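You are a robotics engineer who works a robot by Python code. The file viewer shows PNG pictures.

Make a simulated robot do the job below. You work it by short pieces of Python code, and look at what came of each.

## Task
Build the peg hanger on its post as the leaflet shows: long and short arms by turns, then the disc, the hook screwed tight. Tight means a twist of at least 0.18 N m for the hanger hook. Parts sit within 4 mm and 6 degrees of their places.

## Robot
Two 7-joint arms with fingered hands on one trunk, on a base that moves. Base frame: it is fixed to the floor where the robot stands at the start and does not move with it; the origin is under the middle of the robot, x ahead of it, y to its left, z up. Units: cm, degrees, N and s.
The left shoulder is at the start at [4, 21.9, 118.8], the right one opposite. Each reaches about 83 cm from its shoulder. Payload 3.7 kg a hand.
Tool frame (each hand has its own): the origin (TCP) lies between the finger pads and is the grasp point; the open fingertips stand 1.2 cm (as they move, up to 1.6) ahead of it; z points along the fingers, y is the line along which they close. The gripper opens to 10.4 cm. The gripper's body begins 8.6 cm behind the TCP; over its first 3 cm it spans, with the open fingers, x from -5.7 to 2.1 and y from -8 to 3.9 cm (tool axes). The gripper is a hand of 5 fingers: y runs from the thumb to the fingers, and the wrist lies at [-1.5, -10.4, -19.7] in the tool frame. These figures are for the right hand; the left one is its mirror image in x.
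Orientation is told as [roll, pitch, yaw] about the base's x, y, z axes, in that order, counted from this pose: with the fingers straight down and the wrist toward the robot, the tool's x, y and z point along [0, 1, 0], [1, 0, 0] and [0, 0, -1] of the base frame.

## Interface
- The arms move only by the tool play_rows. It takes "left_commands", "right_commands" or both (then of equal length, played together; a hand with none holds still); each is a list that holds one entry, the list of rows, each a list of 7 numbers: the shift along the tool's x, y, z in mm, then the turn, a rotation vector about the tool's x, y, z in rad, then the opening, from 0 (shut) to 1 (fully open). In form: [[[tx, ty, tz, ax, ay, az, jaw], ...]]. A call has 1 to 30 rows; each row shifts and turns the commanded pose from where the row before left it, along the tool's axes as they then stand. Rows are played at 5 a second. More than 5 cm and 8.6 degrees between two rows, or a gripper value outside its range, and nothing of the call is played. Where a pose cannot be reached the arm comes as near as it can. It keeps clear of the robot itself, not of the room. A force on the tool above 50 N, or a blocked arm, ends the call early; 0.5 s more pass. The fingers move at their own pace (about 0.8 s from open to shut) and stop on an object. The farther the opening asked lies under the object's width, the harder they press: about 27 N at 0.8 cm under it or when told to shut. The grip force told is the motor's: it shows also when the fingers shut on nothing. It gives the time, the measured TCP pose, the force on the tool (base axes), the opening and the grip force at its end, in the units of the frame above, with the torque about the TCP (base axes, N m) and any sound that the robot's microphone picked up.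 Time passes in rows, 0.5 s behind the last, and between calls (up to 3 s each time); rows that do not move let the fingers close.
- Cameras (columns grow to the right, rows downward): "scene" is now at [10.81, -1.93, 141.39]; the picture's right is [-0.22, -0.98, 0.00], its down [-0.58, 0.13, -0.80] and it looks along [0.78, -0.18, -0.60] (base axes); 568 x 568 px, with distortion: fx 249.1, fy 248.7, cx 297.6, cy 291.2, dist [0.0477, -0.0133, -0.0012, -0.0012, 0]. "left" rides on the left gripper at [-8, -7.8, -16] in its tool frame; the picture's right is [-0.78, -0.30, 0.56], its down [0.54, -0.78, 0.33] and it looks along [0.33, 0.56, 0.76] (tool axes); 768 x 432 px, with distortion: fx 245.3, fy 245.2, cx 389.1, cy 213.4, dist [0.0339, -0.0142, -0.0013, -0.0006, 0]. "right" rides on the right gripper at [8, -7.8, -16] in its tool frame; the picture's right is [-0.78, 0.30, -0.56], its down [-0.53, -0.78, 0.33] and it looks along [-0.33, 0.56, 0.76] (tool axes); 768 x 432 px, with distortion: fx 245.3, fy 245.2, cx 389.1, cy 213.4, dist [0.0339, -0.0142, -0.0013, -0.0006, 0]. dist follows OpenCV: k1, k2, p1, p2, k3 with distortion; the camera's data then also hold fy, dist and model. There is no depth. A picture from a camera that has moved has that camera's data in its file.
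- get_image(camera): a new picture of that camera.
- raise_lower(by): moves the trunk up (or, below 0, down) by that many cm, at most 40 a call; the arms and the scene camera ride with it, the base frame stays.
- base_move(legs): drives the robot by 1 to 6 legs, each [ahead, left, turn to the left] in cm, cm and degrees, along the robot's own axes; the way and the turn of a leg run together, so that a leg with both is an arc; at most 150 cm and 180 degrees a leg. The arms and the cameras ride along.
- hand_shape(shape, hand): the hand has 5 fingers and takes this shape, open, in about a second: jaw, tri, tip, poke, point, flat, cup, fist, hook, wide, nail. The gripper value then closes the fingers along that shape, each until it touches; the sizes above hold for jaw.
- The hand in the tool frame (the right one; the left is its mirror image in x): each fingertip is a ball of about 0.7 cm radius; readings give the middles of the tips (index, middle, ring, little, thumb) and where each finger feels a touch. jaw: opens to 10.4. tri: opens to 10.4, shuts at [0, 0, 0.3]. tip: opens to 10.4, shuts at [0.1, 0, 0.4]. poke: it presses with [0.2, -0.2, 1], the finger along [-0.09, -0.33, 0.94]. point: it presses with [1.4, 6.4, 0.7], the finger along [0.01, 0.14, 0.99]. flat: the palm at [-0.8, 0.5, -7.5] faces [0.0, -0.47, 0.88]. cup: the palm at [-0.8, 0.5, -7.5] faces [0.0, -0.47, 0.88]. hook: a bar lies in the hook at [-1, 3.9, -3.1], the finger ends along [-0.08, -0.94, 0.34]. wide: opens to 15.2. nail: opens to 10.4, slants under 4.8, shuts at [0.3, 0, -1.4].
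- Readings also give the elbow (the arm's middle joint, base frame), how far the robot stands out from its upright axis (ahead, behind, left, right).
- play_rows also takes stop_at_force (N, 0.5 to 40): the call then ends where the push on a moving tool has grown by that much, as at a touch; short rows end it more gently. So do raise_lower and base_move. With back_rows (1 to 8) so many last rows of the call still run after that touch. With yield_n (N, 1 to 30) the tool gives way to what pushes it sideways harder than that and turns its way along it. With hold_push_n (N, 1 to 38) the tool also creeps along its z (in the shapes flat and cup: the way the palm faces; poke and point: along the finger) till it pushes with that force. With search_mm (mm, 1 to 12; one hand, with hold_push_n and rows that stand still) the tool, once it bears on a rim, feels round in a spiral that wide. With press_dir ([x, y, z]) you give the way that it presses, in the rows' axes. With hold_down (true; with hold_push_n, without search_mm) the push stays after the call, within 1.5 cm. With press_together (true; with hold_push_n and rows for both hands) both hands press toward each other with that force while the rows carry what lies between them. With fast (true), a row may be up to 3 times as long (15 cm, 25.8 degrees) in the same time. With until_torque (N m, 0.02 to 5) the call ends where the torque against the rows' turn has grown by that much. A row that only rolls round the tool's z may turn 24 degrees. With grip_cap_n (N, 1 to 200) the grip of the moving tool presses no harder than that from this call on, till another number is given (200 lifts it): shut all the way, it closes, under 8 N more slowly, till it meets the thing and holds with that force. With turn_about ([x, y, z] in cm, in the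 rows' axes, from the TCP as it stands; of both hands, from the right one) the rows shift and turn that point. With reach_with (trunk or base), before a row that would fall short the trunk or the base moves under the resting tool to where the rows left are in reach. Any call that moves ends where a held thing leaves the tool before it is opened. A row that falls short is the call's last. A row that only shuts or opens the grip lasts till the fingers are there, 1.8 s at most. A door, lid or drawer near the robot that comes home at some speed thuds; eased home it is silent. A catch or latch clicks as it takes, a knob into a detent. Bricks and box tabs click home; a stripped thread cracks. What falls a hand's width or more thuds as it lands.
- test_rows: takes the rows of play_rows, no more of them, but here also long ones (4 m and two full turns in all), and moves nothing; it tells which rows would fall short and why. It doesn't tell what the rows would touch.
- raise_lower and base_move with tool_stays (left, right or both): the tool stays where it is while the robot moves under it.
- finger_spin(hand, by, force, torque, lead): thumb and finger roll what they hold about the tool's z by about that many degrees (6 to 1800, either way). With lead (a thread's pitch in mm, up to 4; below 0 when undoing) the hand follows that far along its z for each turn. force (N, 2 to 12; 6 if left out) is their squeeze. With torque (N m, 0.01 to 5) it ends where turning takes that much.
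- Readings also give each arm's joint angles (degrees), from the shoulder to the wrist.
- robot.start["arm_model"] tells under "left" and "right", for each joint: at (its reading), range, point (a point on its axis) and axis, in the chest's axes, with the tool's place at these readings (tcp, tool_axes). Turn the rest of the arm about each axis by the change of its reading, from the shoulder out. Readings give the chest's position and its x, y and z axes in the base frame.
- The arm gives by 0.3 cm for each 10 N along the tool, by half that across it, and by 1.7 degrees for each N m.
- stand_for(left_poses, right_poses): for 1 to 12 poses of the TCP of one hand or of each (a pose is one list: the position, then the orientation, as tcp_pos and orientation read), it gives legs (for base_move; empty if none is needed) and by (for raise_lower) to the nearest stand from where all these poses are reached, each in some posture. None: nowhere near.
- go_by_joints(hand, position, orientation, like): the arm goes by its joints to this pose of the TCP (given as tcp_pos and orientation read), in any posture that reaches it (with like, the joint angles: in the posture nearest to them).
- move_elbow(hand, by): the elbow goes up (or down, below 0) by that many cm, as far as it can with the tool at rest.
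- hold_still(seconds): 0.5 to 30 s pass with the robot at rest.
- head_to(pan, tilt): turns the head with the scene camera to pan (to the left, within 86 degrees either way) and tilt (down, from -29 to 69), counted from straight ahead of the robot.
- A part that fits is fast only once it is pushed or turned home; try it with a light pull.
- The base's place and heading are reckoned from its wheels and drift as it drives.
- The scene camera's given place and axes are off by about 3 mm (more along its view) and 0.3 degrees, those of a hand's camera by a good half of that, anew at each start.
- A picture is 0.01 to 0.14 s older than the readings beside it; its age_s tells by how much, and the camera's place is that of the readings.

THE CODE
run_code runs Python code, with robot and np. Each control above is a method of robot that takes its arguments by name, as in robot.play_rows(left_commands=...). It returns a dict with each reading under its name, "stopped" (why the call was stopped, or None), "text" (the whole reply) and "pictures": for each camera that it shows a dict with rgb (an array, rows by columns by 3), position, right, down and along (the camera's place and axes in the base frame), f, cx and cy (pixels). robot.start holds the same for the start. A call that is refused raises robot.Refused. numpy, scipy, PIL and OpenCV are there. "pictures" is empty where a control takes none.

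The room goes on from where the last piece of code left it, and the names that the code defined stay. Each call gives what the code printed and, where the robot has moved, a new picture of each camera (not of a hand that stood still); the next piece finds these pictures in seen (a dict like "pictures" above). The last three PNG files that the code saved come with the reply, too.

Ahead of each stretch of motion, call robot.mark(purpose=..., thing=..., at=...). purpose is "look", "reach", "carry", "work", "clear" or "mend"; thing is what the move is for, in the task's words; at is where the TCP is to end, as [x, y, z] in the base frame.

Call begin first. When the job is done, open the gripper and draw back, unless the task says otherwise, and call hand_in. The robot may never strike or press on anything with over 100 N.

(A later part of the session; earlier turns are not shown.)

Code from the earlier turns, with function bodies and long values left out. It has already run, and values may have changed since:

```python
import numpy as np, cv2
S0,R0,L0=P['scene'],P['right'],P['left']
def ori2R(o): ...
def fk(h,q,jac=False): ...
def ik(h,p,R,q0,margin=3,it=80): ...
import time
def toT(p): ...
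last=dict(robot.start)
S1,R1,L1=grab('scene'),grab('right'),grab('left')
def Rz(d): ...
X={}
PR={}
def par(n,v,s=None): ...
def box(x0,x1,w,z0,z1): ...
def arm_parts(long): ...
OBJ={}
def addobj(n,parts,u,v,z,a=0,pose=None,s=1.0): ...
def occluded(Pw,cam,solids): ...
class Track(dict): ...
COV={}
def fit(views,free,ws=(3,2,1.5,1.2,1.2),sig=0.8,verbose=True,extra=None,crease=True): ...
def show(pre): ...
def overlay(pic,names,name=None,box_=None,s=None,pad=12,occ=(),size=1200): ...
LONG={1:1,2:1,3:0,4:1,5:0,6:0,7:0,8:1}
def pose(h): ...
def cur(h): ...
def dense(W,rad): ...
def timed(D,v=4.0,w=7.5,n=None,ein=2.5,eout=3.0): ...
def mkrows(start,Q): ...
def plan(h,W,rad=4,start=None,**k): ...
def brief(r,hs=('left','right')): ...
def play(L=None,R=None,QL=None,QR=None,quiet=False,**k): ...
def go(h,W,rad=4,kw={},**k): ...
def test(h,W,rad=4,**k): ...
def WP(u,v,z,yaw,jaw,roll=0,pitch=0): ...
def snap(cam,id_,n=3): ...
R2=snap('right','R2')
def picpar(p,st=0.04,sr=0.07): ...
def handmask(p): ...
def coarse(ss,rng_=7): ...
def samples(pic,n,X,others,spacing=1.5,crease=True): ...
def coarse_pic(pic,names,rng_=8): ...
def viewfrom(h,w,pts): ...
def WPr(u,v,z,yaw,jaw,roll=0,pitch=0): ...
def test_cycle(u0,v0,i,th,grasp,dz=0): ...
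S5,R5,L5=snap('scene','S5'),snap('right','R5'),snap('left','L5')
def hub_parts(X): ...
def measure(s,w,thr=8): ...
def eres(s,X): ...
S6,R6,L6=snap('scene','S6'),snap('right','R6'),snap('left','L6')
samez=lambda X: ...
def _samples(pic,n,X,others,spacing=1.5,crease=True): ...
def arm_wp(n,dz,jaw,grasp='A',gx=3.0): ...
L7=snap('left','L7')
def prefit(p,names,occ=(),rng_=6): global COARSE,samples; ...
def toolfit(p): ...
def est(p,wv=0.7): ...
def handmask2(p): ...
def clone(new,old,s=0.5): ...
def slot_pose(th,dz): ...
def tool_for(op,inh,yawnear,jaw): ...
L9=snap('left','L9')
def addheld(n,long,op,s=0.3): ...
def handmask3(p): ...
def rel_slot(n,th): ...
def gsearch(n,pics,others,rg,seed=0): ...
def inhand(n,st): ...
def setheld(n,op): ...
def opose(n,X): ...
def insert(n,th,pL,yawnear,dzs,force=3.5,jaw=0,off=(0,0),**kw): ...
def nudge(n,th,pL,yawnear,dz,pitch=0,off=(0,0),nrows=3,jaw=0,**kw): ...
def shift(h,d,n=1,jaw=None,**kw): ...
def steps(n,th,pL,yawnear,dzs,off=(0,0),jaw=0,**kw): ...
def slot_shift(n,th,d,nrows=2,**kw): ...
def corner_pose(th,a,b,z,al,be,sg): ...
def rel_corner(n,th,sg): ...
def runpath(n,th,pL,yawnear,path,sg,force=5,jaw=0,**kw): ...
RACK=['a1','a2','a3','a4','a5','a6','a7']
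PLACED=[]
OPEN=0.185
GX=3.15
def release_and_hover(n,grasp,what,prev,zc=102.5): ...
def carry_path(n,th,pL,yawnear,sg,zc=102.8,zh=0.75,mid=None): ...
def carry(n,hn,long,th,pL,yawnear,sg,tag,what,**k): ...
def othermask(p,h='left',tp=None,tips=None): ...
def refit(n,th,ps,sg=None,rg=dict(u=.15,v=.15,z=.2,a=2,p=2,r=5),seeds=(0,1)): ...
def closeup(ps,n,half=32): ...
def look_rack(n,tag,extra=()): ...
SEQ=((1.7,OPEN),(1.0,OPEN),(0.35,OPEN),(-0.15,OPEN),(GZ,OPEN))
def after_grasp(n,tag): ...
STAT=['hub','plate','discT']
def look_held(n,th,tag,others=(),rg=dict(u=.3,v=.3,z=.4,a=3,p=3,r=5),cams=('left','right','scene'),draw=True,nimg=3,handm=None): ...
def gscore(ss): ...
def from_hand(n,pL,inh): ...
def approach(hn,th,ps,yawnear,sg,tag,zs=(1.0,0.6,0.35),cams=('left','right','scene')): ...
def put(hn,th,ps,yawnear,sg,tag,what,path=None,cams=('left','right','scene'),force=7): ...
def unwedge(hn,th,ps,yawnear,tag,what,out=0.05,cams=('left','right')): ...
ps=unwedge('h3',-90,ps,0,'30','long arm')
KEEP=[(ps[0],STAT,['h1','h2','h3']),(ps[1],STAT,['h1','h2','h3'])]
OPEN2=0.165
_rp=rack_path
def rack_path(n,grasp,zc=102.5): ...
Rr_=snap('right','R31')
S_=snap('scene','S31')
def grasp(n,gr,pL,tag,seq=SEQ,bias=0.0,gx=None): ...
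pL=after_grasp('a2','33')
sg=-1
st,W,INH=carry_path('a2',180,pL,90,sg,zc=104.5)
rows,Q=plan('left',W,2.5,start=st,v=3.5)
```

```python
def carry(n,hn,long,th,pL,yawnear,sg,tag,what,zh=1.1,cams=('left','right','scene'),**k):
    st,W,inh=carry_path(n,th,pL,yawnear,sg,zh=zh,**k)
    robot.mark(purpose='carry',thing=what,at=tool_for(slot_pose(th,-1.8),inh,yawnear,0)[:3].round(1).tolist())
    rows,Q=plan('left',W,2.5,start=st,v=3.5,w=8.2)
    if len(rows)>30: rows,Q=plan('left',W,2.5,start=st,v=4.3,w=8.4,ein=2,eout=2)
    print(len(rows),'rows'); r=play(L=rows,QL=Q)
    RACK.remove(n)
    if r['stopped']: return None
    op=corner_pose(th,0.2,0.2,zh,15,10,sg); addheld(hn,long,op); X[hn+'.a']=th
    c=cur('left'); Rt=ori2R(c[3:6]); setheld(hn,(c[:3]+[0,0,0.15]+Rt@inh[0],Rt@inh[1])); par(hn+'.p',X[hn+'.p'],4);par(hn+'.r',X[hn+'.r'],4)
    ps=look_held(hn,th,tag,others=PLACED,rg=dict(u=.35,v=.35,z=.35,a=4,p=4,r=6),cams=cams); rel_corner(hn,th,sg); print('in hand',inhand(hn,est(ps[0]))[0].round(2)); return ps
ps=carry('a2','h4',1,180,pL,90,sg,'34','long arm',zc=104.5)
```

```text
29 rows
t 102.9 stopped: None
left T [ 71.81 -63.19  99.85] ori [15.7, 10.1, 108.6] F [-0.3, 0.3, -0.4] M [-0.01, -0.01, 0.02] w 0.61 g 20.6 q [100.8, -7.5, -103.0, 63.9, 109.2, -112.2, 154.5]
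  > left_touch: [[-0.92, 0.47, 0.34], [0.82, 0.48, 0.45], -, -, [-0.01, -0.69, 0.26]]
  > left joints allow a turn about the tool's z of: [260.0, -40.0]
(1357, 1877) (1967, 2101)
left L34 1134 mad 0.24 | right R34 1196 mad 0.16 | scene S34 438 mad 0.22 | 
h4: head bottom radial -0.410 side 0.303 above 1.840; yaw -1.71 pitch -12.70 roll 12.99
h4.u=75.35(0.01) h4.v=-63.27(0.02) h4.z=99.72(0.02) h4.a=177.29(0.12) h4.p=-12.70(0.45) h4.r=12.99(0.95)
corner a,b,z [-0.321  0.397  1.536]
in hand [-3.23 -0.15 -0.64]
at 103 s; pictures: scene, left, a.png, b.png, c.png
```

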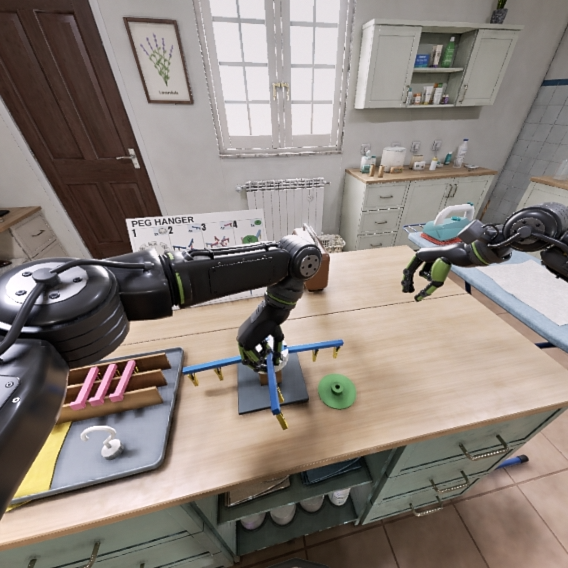

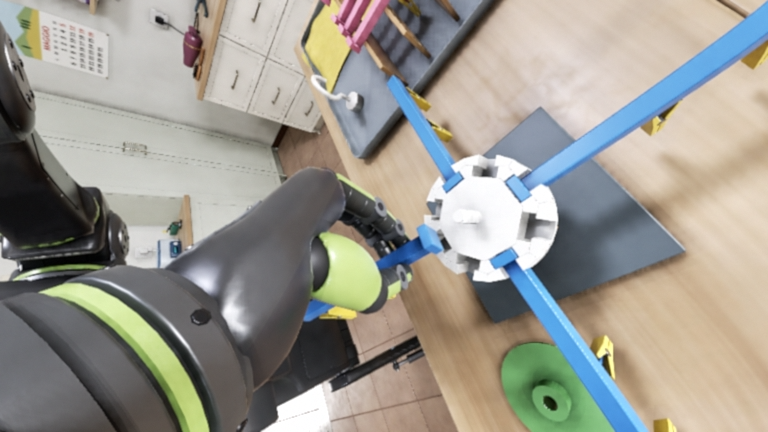

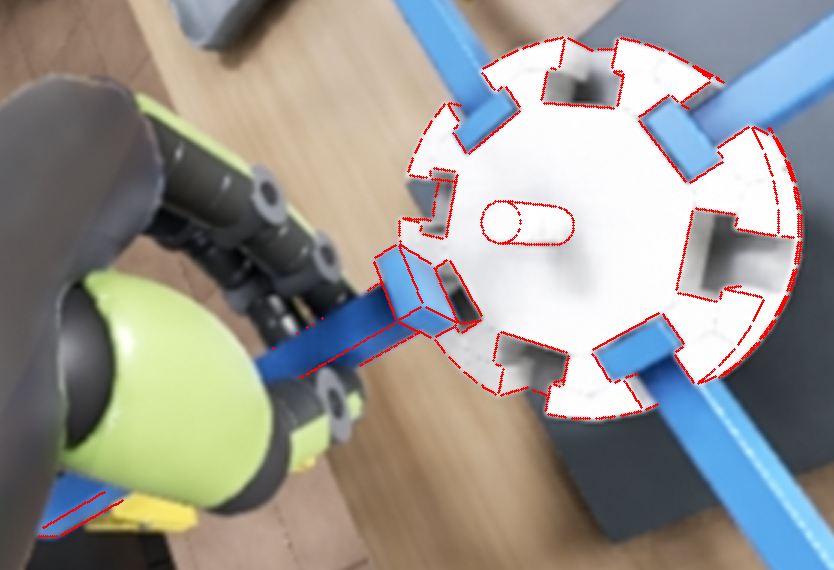

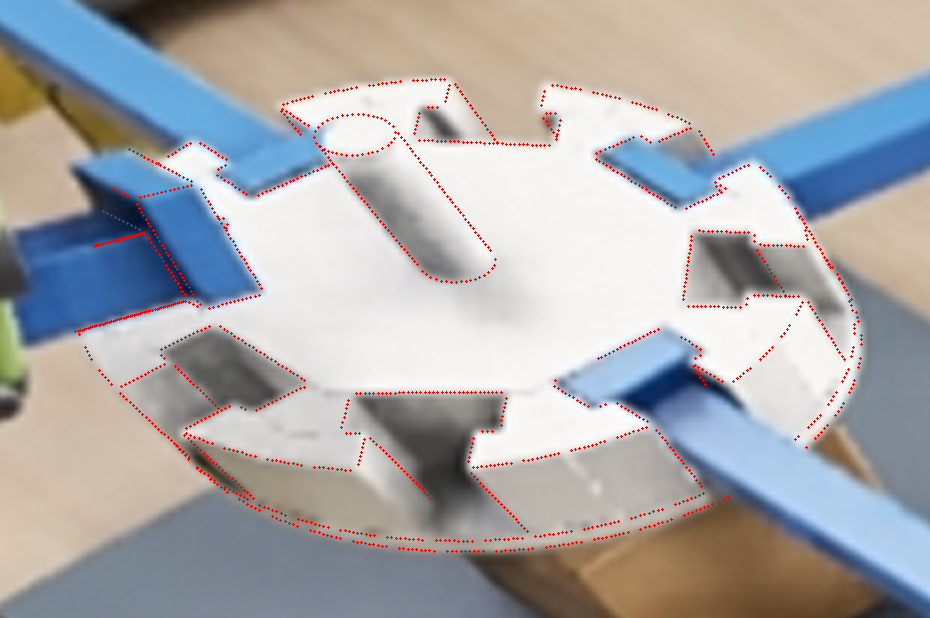

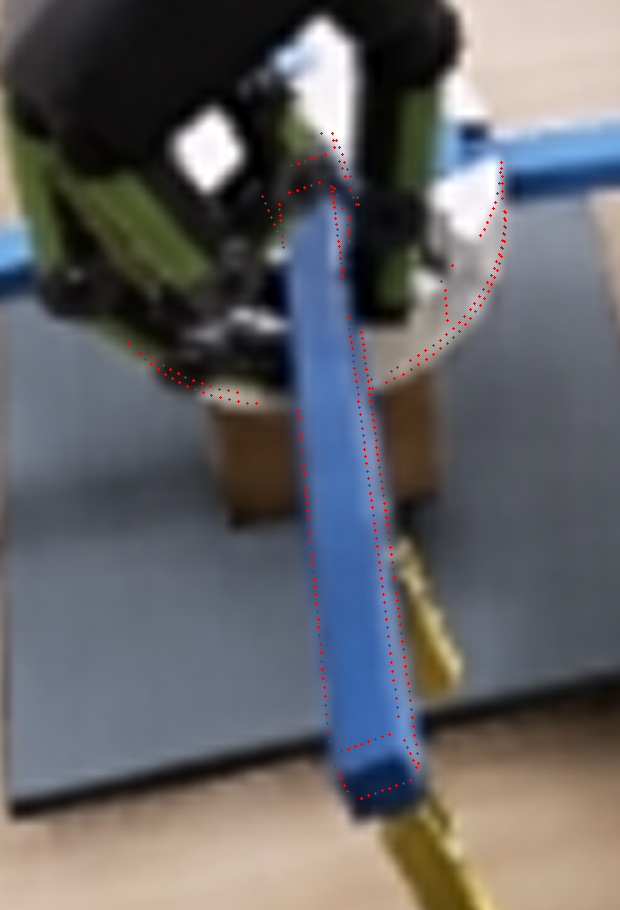

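```python
X_before=dict(X)
# frozen copies of the rack as it first lay
VG2=[]
for i,(u,v,a) in {3:(76.25-.11,-17.48,0.86),4:(76.13-.11,-21.21,0.52),5:(76.30-.11,-25.04,1.05),6:(76.30-.11,-28.82,1.03),7:(76.21,-32.63,1.54),8:(76.08,-36.30,0.52)}.items():
    addobj(f'o{i}',arm_parts(LONG[i]),u,v,X['o1.z'],a)
ORIG=[f'o{i}' for i in range(1,9)]
samez2=lambda X:np.array([(X[f'{n}.z']-X['o8.z'])/0.01 for n in ORIG[:-1]]+[(X['disc.z']-X['o8.z'])/0.02])
VG2=[(p,ORIG+['disc']) for p in (R1,R2,L1,L0)]+[(p,ORIG+['disc','hub','plate']) for p in (S1,R0,S0)]+[(p,ORIG+STAT) for p in (S5,L5,S6,L6,L7)]+[(p,STAT) for p in (R5,R6)]+[(L9,STAT,['h1x'])]
VG2+=[(Rr_,STAT+['h1','h2','h3']),(S_,STAT+['h1','h2','h3'])]+[(p,STAT+['h1','h2','h3','h4']) for p in ps]+KEEP
for n in ('h1','h2','h3'): print(gsearch(n,[ps[0],Rr_,S_],['hub']+PLACED,dict(u=.08,v=.08,z=.1,a=2,p=2)),end='')
ids=set(p['id'] for p,*_ in VG2)
fr=lambda k:k.split('.')[0] in ids|set(ORIG+STAT+['disc','h1','h2','h3','h4','left','right','scene','st0','st1','st1b','eb']) or k in('LL','LS','hT','hW','hD','hU','bW','bH','pW','pT','uR','ur1','ur2','upw','unw','uRb','uB','usr','usH','dR','dB','dH','dT','dh')
t=time.time(); fit(VG2,fr,extra=[samez2],ws=(2,1.5,1.2,1.2)); print(time.time()-t)
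show(['scene','left','right','eb','hT','hW','hD','hU','b','LL','LS','u','hub','plate','pW','d','o8','L34','R34','S34','L30','L9.'])
for n,th in (('h1',0),('h2',90),('h3',-90),('h4',180)): rel_slot(n,th)
overlay(ps[0],['hub','h1','h2','h3','h4'],'a.png',size=1400);overlay(ps[2],['hub','h1','h2','h3','h4'],'b.png');
```

```text
(2443, 2486)(1519, 1739)(3027, 3074)right R1 1499 mad 0.18 | right R2 1148 mad 0.21 | left L1 1370 mad 0.17 | left L0 833 mad 0.16 | scene S1 1047 mad 0.16 | right R0 1058 mad 0.19 | scene S0 799 mad 0.16 | scene S5 1397 mad 0.15 | left L5 1483 mad 0.16 | scene S6 1510 mad 0.16 | left L6 1435 mad 0.19 | left L7 1440 mad 0.18 | right R5 1059 mad 0.16 | right R6 1198 mad 0.13 | left L9 1187 mad 0.16 | right R31 1735 mad 0.16 | scene S31 878 mad 0.18 | left L34 2292 mad 0.19 | right R34 1778 mad 0.16 | scene S34 654 mad 0.19 | left L30 877 mad 0.20 | right R30 710 mad 0.13 | 
68.09203147888184
scene.tx=0.31(0.08) scene.rx=0.18(0.09) scene.ty=0.16(0.10) scene.ry=0.21(0.09) scene.tz=0.22(0.10) scene.rz=0.24(0.07)
left.tx=-0.08(0.05) left.rx=0.16(0.06) left.ty=0.08(0.05) left.ry=-0.20(0.05) left.tz=-0.12(0.06) left.rz=-0.14(0.07)
right.tx=-0.02(0.07) right.rx=0.07(0.06) right.ty=0.12(0.06) right.ry=0.15(0.06) right.tz=0.03(0.07) right.rz=-0.02(0.07)
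eb.sceneh=0.29(0.05) eb.scenea=0.10(0.02) eb.lefth=0.38(0.05) eb.lefta=0.29(0.02) eb.righth=0.29(0.04) eb.righta=0.15(0.02)
hT=0.76(0.01)
hW=1.75(0.01)
hD=1.13(0.02)
hU=0.62(0.01)
bW=1.15(0.00) bH=1.10(0.01)
LL=14.77(0.03)
LS=9.09(0.02)
uR=4.67(0.01) ur1=2.98(0.01) ur2=3.84(0.01) upw=1.89(0.01) unw=1.29(0.01) uH=1.81(0.01) uB=0.33(0.01) uRb=4.70(0.01) usr=0.48(0.01) usH=2.76(0.02)
hub.u=78.04(0.04) hub.v=-63.24(0.04) hub.z=96.73(0.05) hub.a=-0.95(0.09)
plate.u=78.01(0.04) plate.v=-63.22(0.04) plate.z=87.34(0.06) plate.a=-1.05(0.08)
pW=15.92(0.02)
dR=4.56(0.01) dT=0.07(0.02) dB=1.39(0.00) dH=1.33(0.02) dh=0.55(0.01) disc.u=83.77(0.08) disc.v=-11.29(0.07) disc.z=93.67(0.06) disc.a=0.00(0.01) disc.p=0.41(0.23) disc.r=-0.11(0.26) disc2.u=84.26(0.03) disc2.v=-11.25(0.02) disc2.z=93.83(0.09) disc2.a=-0.00(0.01) disc2.p=0.07(0.92) disc2.r=-0.97(1.02) discT.u=70.88(0.05) discT.v=-78.26(0.05) discT.z=86.47(0.06) discT.a=-0.00(0.01) discT.p=0.04(0.09) discT.r=0.09(0.08)
o8.u=76.04(0.05) o8.v=-36.27(0.05) o8.z=93.59(0.06) o8.a=0.48(0.10)
L34.tx=0.20(0.06) L34.rx=-0.08(0.06) L34.ty=0.04(0.06) L34.ry=0.14(0.07) L34.tz=-0.02(0.04) L34.rz=0.07(0.06)
R34.tx=-0.02(0.05) R34.rx=0.14(0.07) R34.ty=0.09(0.05) R34.ry=0.08(0.06) R34.tz=-0.06(0.05) R34.rz=0.01(0.05)
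S34.tx=-0.01(0.08) S34.rx=-0.00(0.07) S34.ty=-0.00(0.07) S34.ry=0.01(0.08) S34.tz=0.04(0.07) S34.rz=0.01(0.07)
L30.tx=0.07(0.05) L30.rx=0.04(0.07) L30.ty=0.02(0.05) L30.ry=-0.09(0.07) L30.tz=0.14(0.04) L30.rz=-0.12(0.06)
L9.tx=0.07(0.05) L9.rx=0.08(0.06) L9.ty=-0.02(0.05) L9.ry=0.04(0.06) L9.tz=0.11(0.04) L9.rz=-0.00(0.06)
h1: head bottom radial -0.108 side -0.027 above -1.703; yaw -0.01 pitch 2.80 roll -0.63
h2: head bottom radial -0.119 side 0.064 above -1.722; yaw 0.19 pitch 3.10 roll -0.45
h3: head bottom radial -0.067 side 0.023 above -1.662; yaw 0.37 pitch 3.48 roll 0.10
h4: head bottom radial -0.412 side 0.304 above 1.824; yaw -1.84 pitch -13.59 roll 14.68
at 103 s; pictures: a.png, b.png
```

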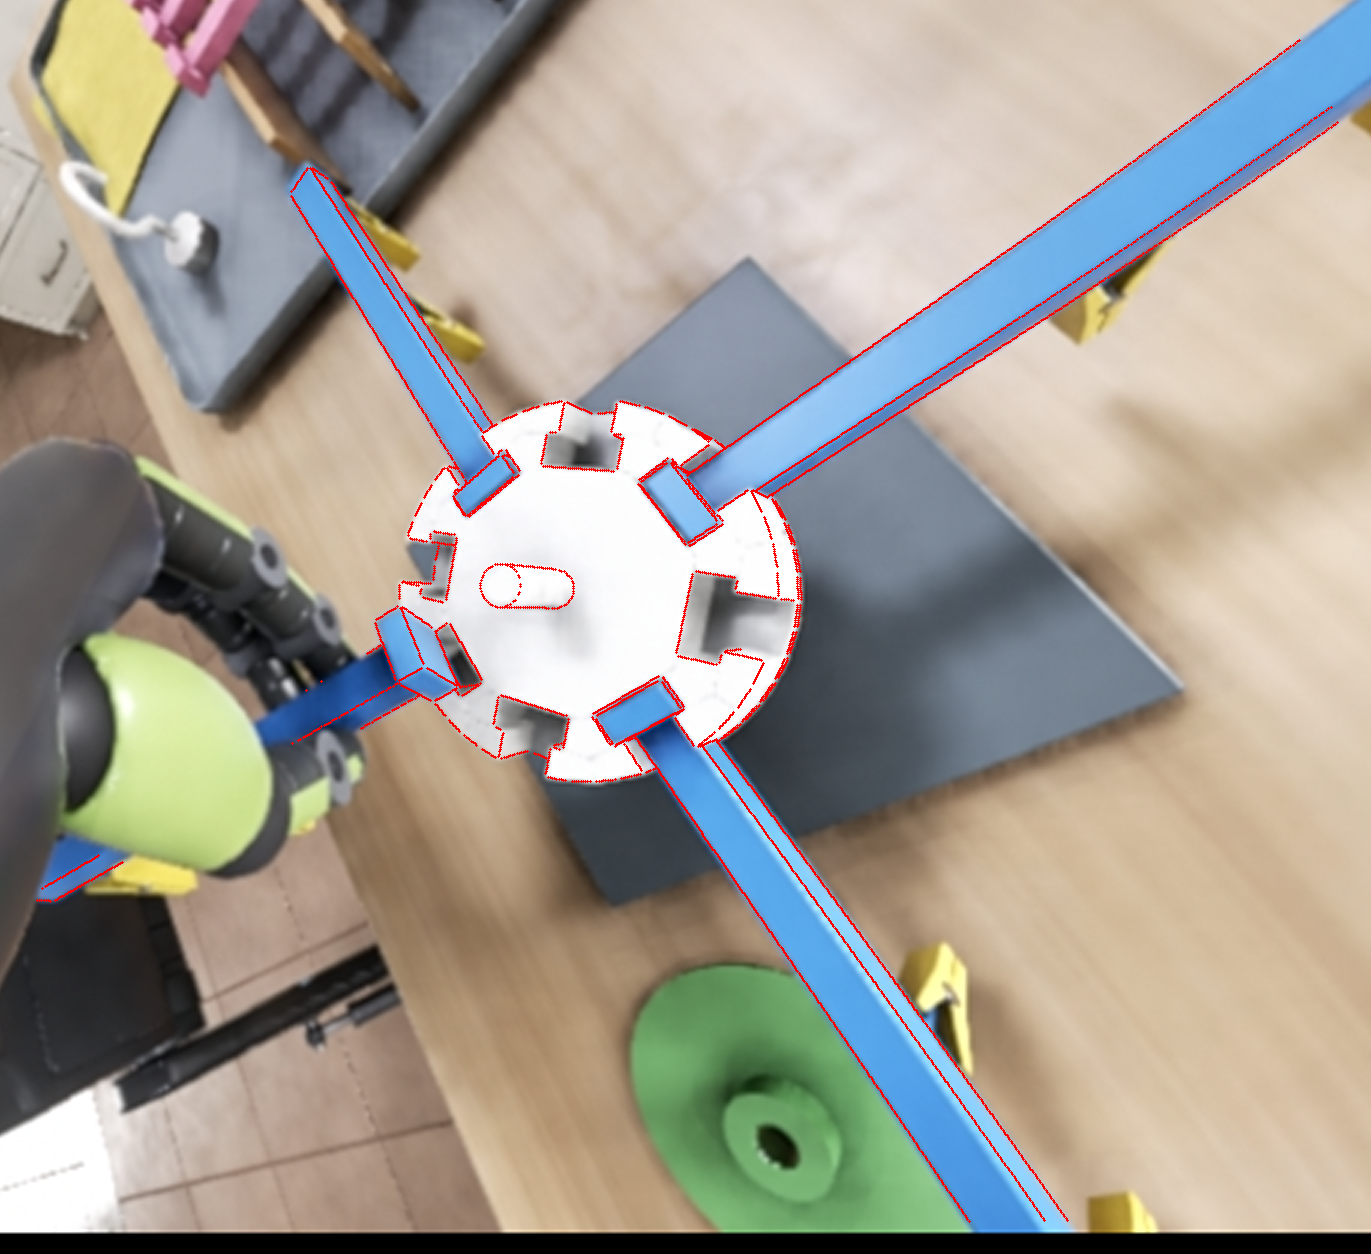

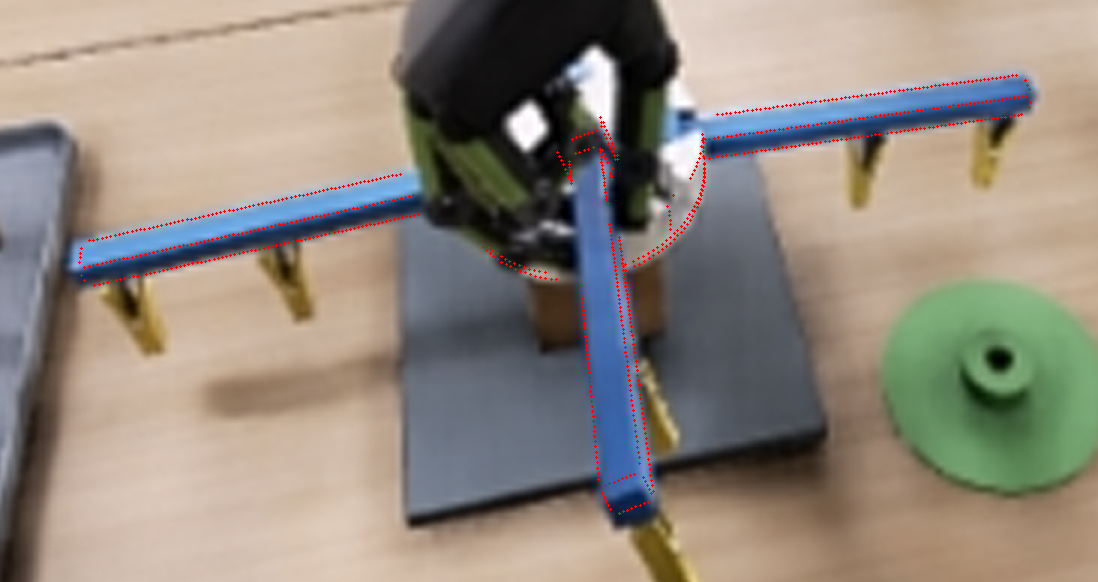

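```python
par('ks',1.016,0.03)
def held_parts(long):
    return lambda X:[box(-X['hT']/2*X['ks'],X['hT']/2*X['ks'],X['hW']*X['ks'],-X['hD'],X['hU']),box(X['hT']/2*X['ks'],X['LL' if long else 'LS']*X['ks'],X['bW']*X['ks'],-X['bH']*X['ks'],0)]
for n in ('h1','h2','h3','h4'): OBJ[n]['parts']=held_parts(1)
_ah=addheld
def addheld(n,long,op,s=0.3): _ah(n,long,op,s); OBJ[n]['parts']=held_parts(long)
Vh=[(Rr_,STAT+['h1','h2','h3']),(S_,STAT+['h1','h2','h3'])]+[(p,STAT+['h1','h2','h3','h4']) for p in ps]
for ks in (1.0,1.008,1.016,1.024,1.032):
    X['ks']=ks; print(ks,[round(gscore([_samples(p,n,X,nm) for n in nm if n[0]=='h' and n!='hub'])) for p,nm in Vh])
X['ks']=1.016
ids=set(p['id'] for p,*_ in Vh)
fit(Vh,lambda k:k.split('.')[0] in ids|{'h1','h2','h3','h4','ks'},ws=(2,1.5,1.2)); print(X['ks'],COV['ks'])
for n,th in (('h1',0),('h2',90),('h3',-90),('h4',180)): rel_slot(n,th)
rel_corner('h4',180,sg)
overlay(Rr_,['hub','h1','h2','h3'],'a.png',size=1400);overlay(ps[2],['hub','h1','h2','h3','h4'],'b.png');
```

```text
1.0 [2370, 1181, 4824, 3109, 1065]
1.008 [2398, 1216, 4856, 3134, 1108]
1.016 [2373, 1215, 4887, 3136, 1125]
1.024 [2375, 1203, 4883, 3151, 1156]
1.032 [2357, 1193, 4856, 3133, 1153]
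right R31 1737 mad 0.17 | scene S31 883 mad 0.18 | left L34 2295 mad 0.19 | right R34 1782 mad 0.16 | scene S34 661 mad 0.19 | 
1.0070983143874095 0.0014094234409529483
h1: head bottom radial -0.115 side -0.020 above -1.708; yaw -0.00 pitch 2.82 roll -0.44
h2: head bottom radial -0.110 side 0.068 above -1.738; yaw 0.19 pitch 2.92 roll -0.35
h3: head bottom radial -0.068 side 0.031 above -1.671; yaw 0.31 pitch 3.23 roll 0.64
h4: head bottom radial -0.417 side 0.302 above 1.837; yaw -1.94 pitch -13.12 roll 14.48
corner a,b,z [-0.323  0.406  1.496]
at 103 s; pictures: a.png, b.png
```

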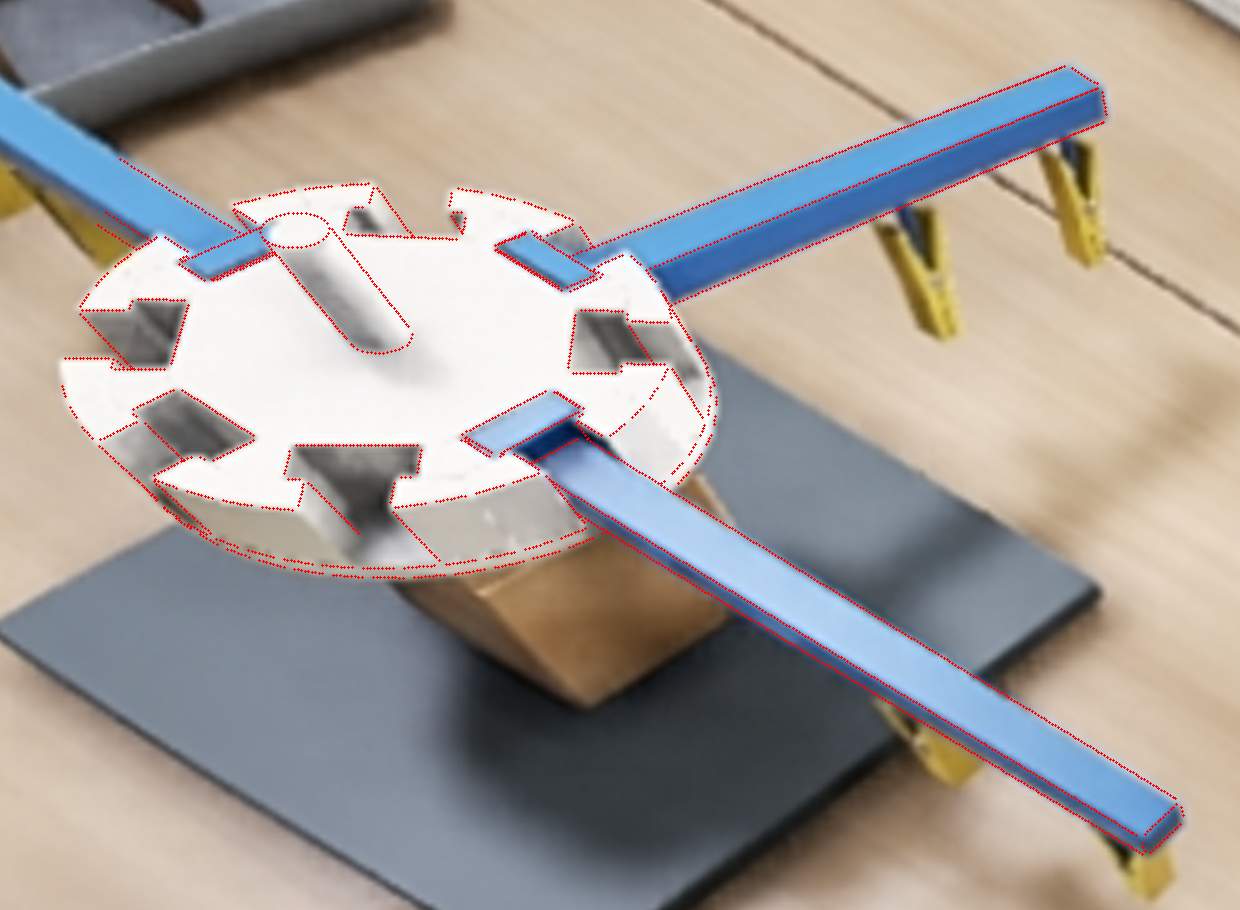

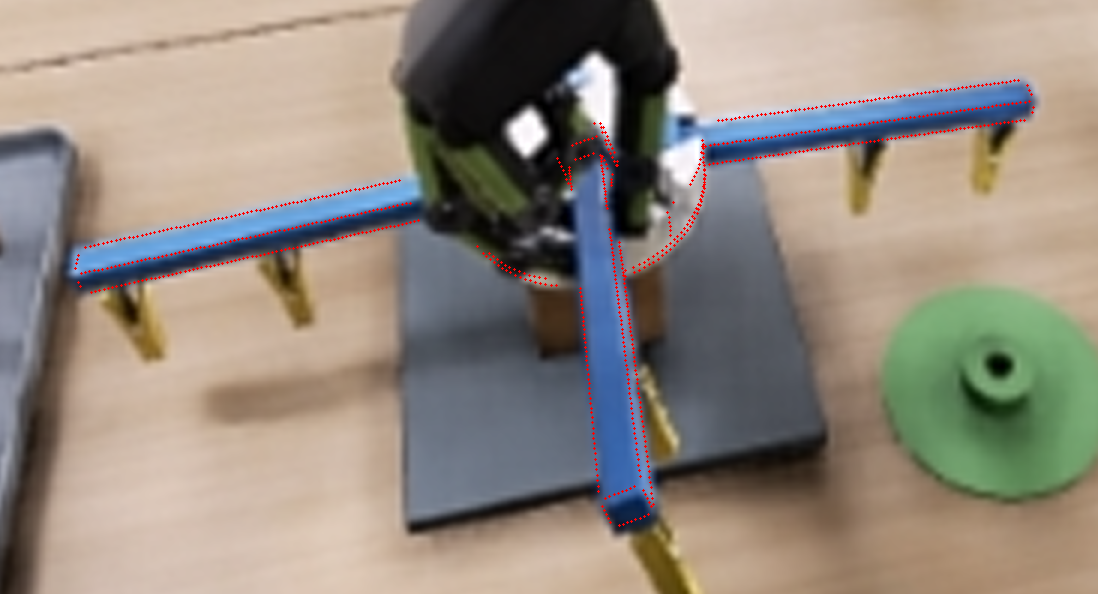

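```python
X['ks']=1.012
PATH=[(0.2,0.2,0.12,15,10),(0.2,0.2,-0.05,15,10),(0.17,0.18,-0.2,15,10),(0.1,0.1,-0.28,15,10),(0.07,-0.05,-0.35,15,10),(0.11,-0.03,-0.48,13,8),(0.12,0.01,-0.6,9,5),(0.11,0.04,-0.73,5,2),(0.1,0.055,-0.92,2,0)]
END=[(0.1,0.055,z,1.5,0) for z in (-1.2,-1.5,-1.72,-1.88,-2.0)]
FULL=PATH+END
robot.mark(purpose='work',thing='long arm',at=tool_for(slot_pose(180,-1.8),INH,90,0)[:3].round(1).tolist())
ps=approach('h4',180,ps,90,sg,'35')
```

```text
t 103.8 stopped: None
left T [ 71.39 -62.94  98.84] ori [17.5, 5.8, 109.9] F [1.2, -0.1, 0.0] M [0.01, -0.03, -0.04] w 0.61 g 20.1 q [99.1, -10.7, -104.8, 59.4, 109.4, -115.4, 154.2]
  > left_touch: [[-0.89, 0.5, 0.4], [0.82, 0.51, 0.42], -, -, [0.01, -0.67, 0.28]]
  > left joints allow a turn about the tool's z of: [260.0, -30.0]
(2085, 2195) (2151, 2152)
left L35 1187 mad 0.22 | right R35 1207 mad 0.15 | scene S35 415 mad 0.21 | 
h4: head bottom radial 0.049 side 0.016 above 0.681; yaw 0.01 pitch -14.68 roll 9.20
h4.u=74.87(0.01) h4.v=-63.02(0.02) h4.z=98.49(0.02) h4.a=179.07(0.11) h4.p=-14.68(0.30) h4.r=9.20(0.79)
corner a,b,z [0.161 0.089 0.41 ]
in hand [-3.27 -0.19 -0.63]
at 104 s; pictures: scene, left, a.png, b.png, c.png
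```

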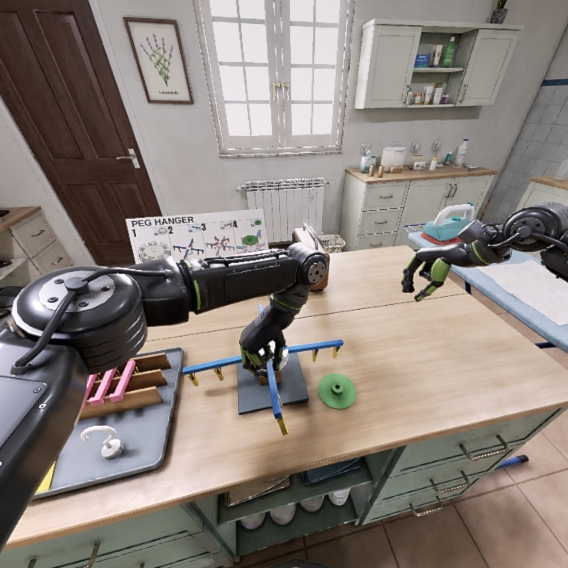

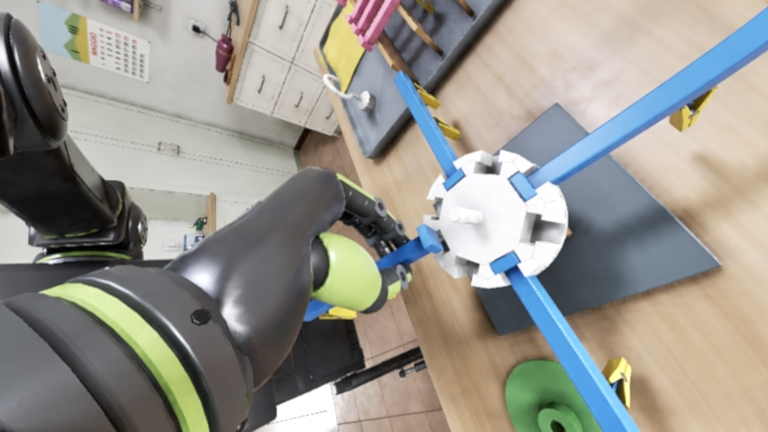

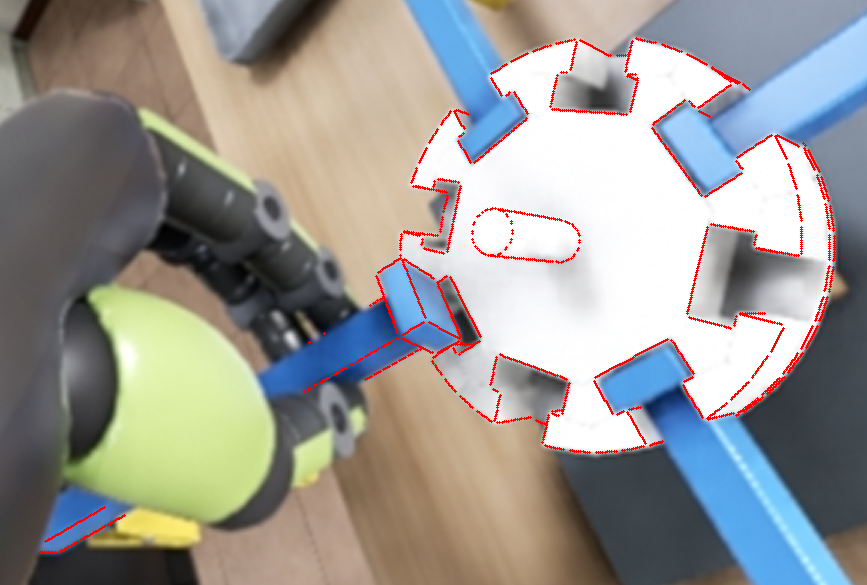

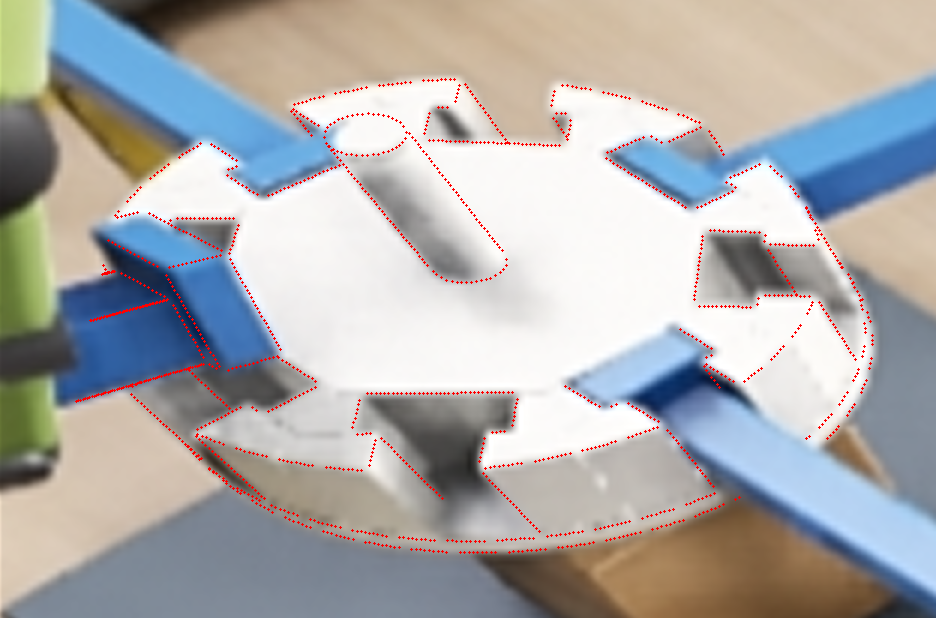

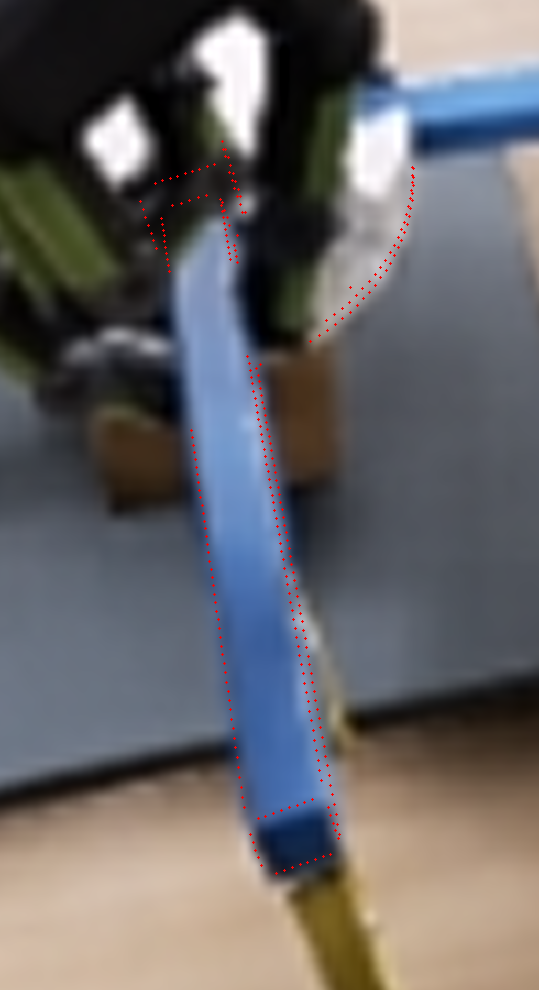

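```python
def testpath(n,th,pL,yawnear,path,sg):
    st=est(pL); inh=inhand(n,st); Q=np.array([tool_for(corner_pose(th,*c,sg),inh,yawnear,0) for c in path])
    r=robot.test_rows(left_commands=[mkrows(st,Q)]); print(r['text'].split('\n')[0])
    q=np.array(last['left_joint angles']); cp=np.array(last['chest position']); cR=np.array(last['chest axes']).T
    print(last['left_elbow'],cp,cR.round(2).tolist())
    return Q
Q=testpath('h4',180,ps[0],90,FULL,sg)
cp=np.array(last['chest position']); cR=Rz(last['robot x, y, heading'][2])
q=np.array(last['left_joint angles']); P_,Rt=fk('left',q); print((cR@P_+cp).round(1),last['left_tcp_pos'])
for w in Q[[0,4,6,8,13]]:
    q,e,pt=ik('left',cR.T@(w[:3]-cp),cR.T@ori2R(w[3:6]),q,margin=0); print(q.round(1),round(e,3))
```

```text
every row is in reach
[73.78, -23.85, 123.27] [ 45.37 -47.62 118.96] [[0.96, -0.3, 0.0], [0.3, 0.96, -0.0], [-0.0, 0.0, 1.0]]
[ 86.9 -38.9  99. ] [86.94, -38.71, 98.84]
[  98.5  -10.6 -105.    58.3  109.5 -115.   153.2] 0.007
[  98.1  -10.3 -105.4   58.5  109.2 -114.6  153. ] 0.004
[  99.1  -12.5 -107.8   61.7  106.5 -113.9  158.3] 0.001
[  99.7  -15.3 -110.7   64.4  103.8 -113.3  164.6] 0.002
[  98.7  -15.4 -111.5   64.6  103.  -112.2  165.3] 0.014
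at 104 s; pictures: scene
```

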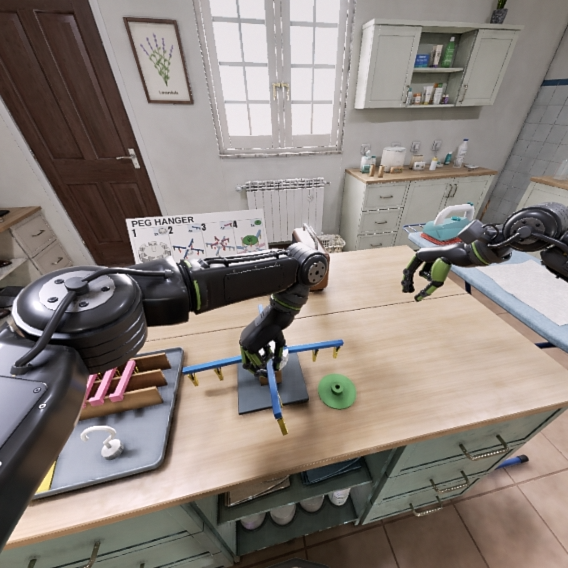

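```python
ps=put('h4',180,ps,90,sg,'36','long arm')
```

```text
t 107.1 stopped: None
left T [ 71.22 -62.96  95.48] ori [4.1, -2.7, 108.5] F [0.4, -0.4, 2.1] M [0.0, -0.02, 0.0] w 0.61 g 19.7 q [97.3, -14.4, -108.1, 65.9, 100.3, -114.5, 166.7]
  > left_touch: [[-0.78, 0.39, 0.3], [0.68, 0.5, 0.46], -, -, [-0.06, -0.71, 0.3]]
  > left joints allow a turn about the tool's z of: [320.0, -10.0]
predicted h4: head bottom radial 0.137 side -0.074 above -2.002; yaw 0.21 pitch -1.55 roll 0.03
(1322, 1402) (1444, 1445)
left L36 1326 mad 0.22 | right R36 1111 mad 0.13 | scene S36 380 mad 0.16 | 
h4: head bottom radial -0.119 side -0.081 above -1.752; yaw -0.04 pitch 2.53 roll -1.06
h4.u=74.70(0.01) h4.v=-63.13(0.03) h4.z=96.11(0.03) h4.a=179.02(0.15) h4.p=2.53(0.19) h4.r=-1.06(1.01)
at 107 s; pictures: scene, left, a.png, b.png, c.png
```

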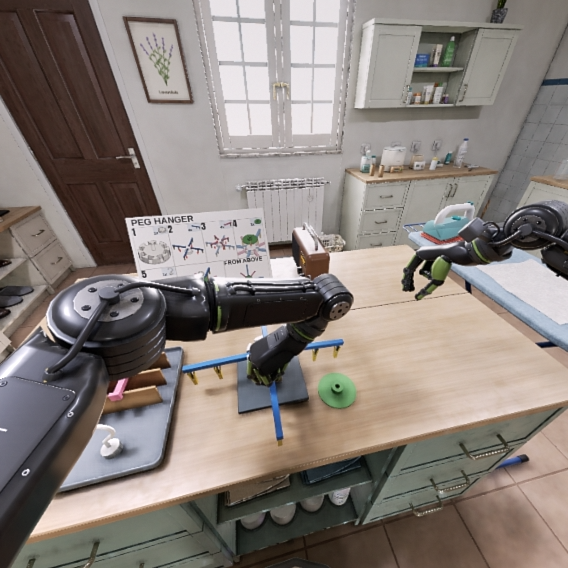

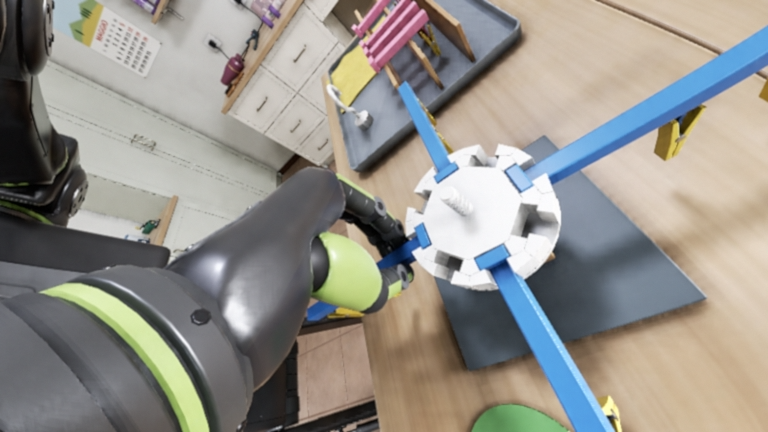

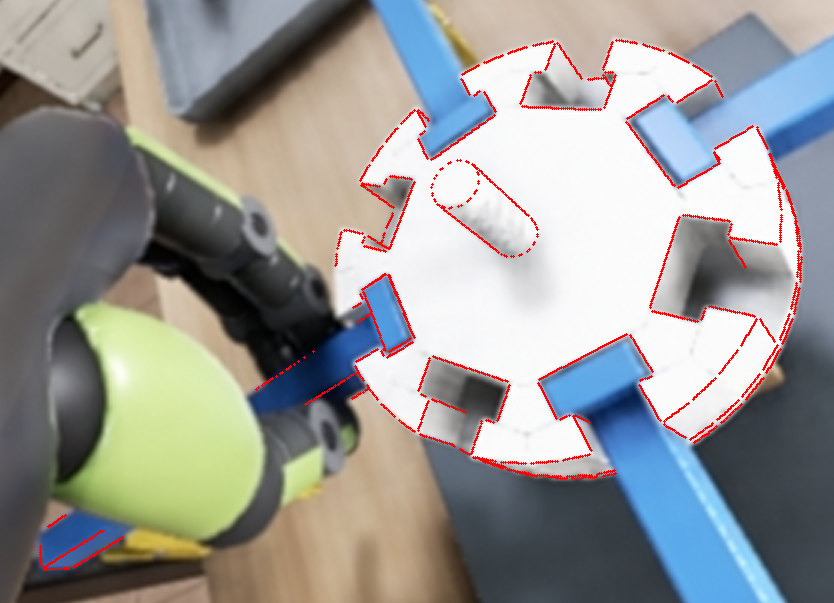

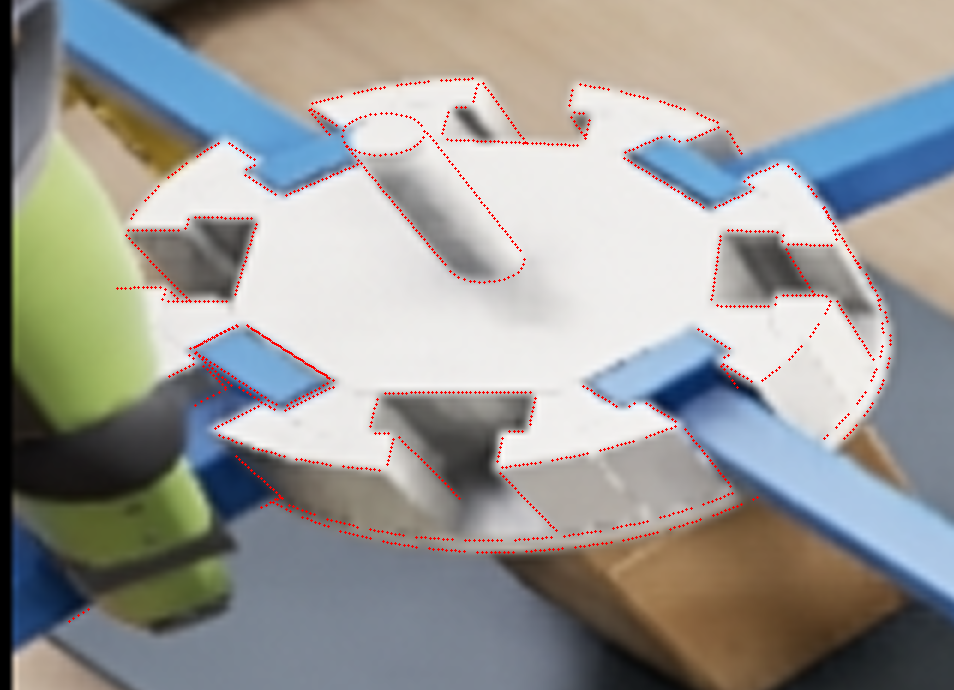

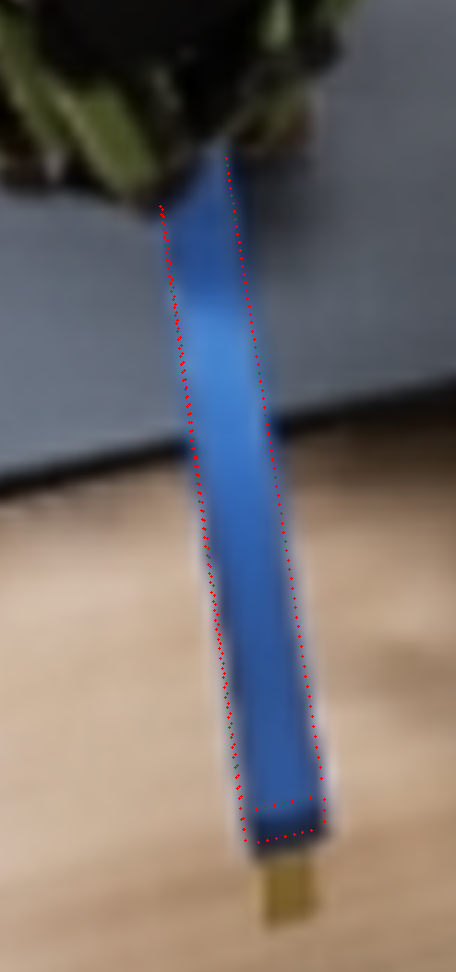

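```python
for m in RACK: X[m+'.z']=X['o8.z']
def rack_path(n,grasp,zc=102.5):
    st=cur('left'); w0=st.copy(); w0[2]=zc; w0[6]=OPEN; st2=st.copy(); st2[6]=OPEN; w0[3:5]*=0.5
    tg=arm_wp(n,2.6,OPEN,grasp,GX); w1=tg.copy(); w1[2]=zc
    return st2,[w0,w1,tg]
st,W=rack_path('a7','A',zc=104); r=test('left',W+[arm_wp('a7',-0.4,0.1,'A',GX)],[3,4,0.1],start=st)
if 'every row' in r['text']:
    r=release_and_hover('a7','A','short arm','long arm',zc=104)
    PLACED.append('h4'); setheld('h4',slot_pose(180,-1.72)); X['h4.p']=2.8
    X['a3.v']-=0.7; X['a3.a']+=3; X['a5.v']-=0.2
    pL=look_rack('a7','37',extra=('hub','plate'))
```

```text
31 rows: every row is in reach
opened 2.14 None [0.3, 1.1, 0.7]
t 115.5 stopped: None
left T [ 79.42 -32.3   96.21] ori [0.3, 0.1, -73.7] F [1.3, 1.0, 0.1] M [0.04, 0.02, 0.02] w 2.14 g 0.0 q [91.6, 54.1, -98.2, 77.0, 128.4, -71.5, -76.4]
  > left joints allow a turn about the tool's z of: [110.0, -220.0]
[ 1.5 -2. ]
left L37 1064 mad 0.20 | 
{'a3': [0.0, 0.0, 0.0], 'a5': [0.01, -0.18, 2.0], 'a6': [-0.01, 0.05, -0.22], 'a7': [-0.0, 0.03, -0.59]}
L37.tx=0.10(0.03) L37.rx=0.03(0.05) L37.ty=0.17(0.04) L37.ry=-0.12(0.07) L37.tz=0.02(0.04) L37.rz=0.04(0.04)
tool [ 79.46 -32.29  96.31] [  0.3   0.2 -73.7   0.2] aim [ 79.36 -32.23  93.59]
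at 116 s; pictures: scene, left, a.png
```

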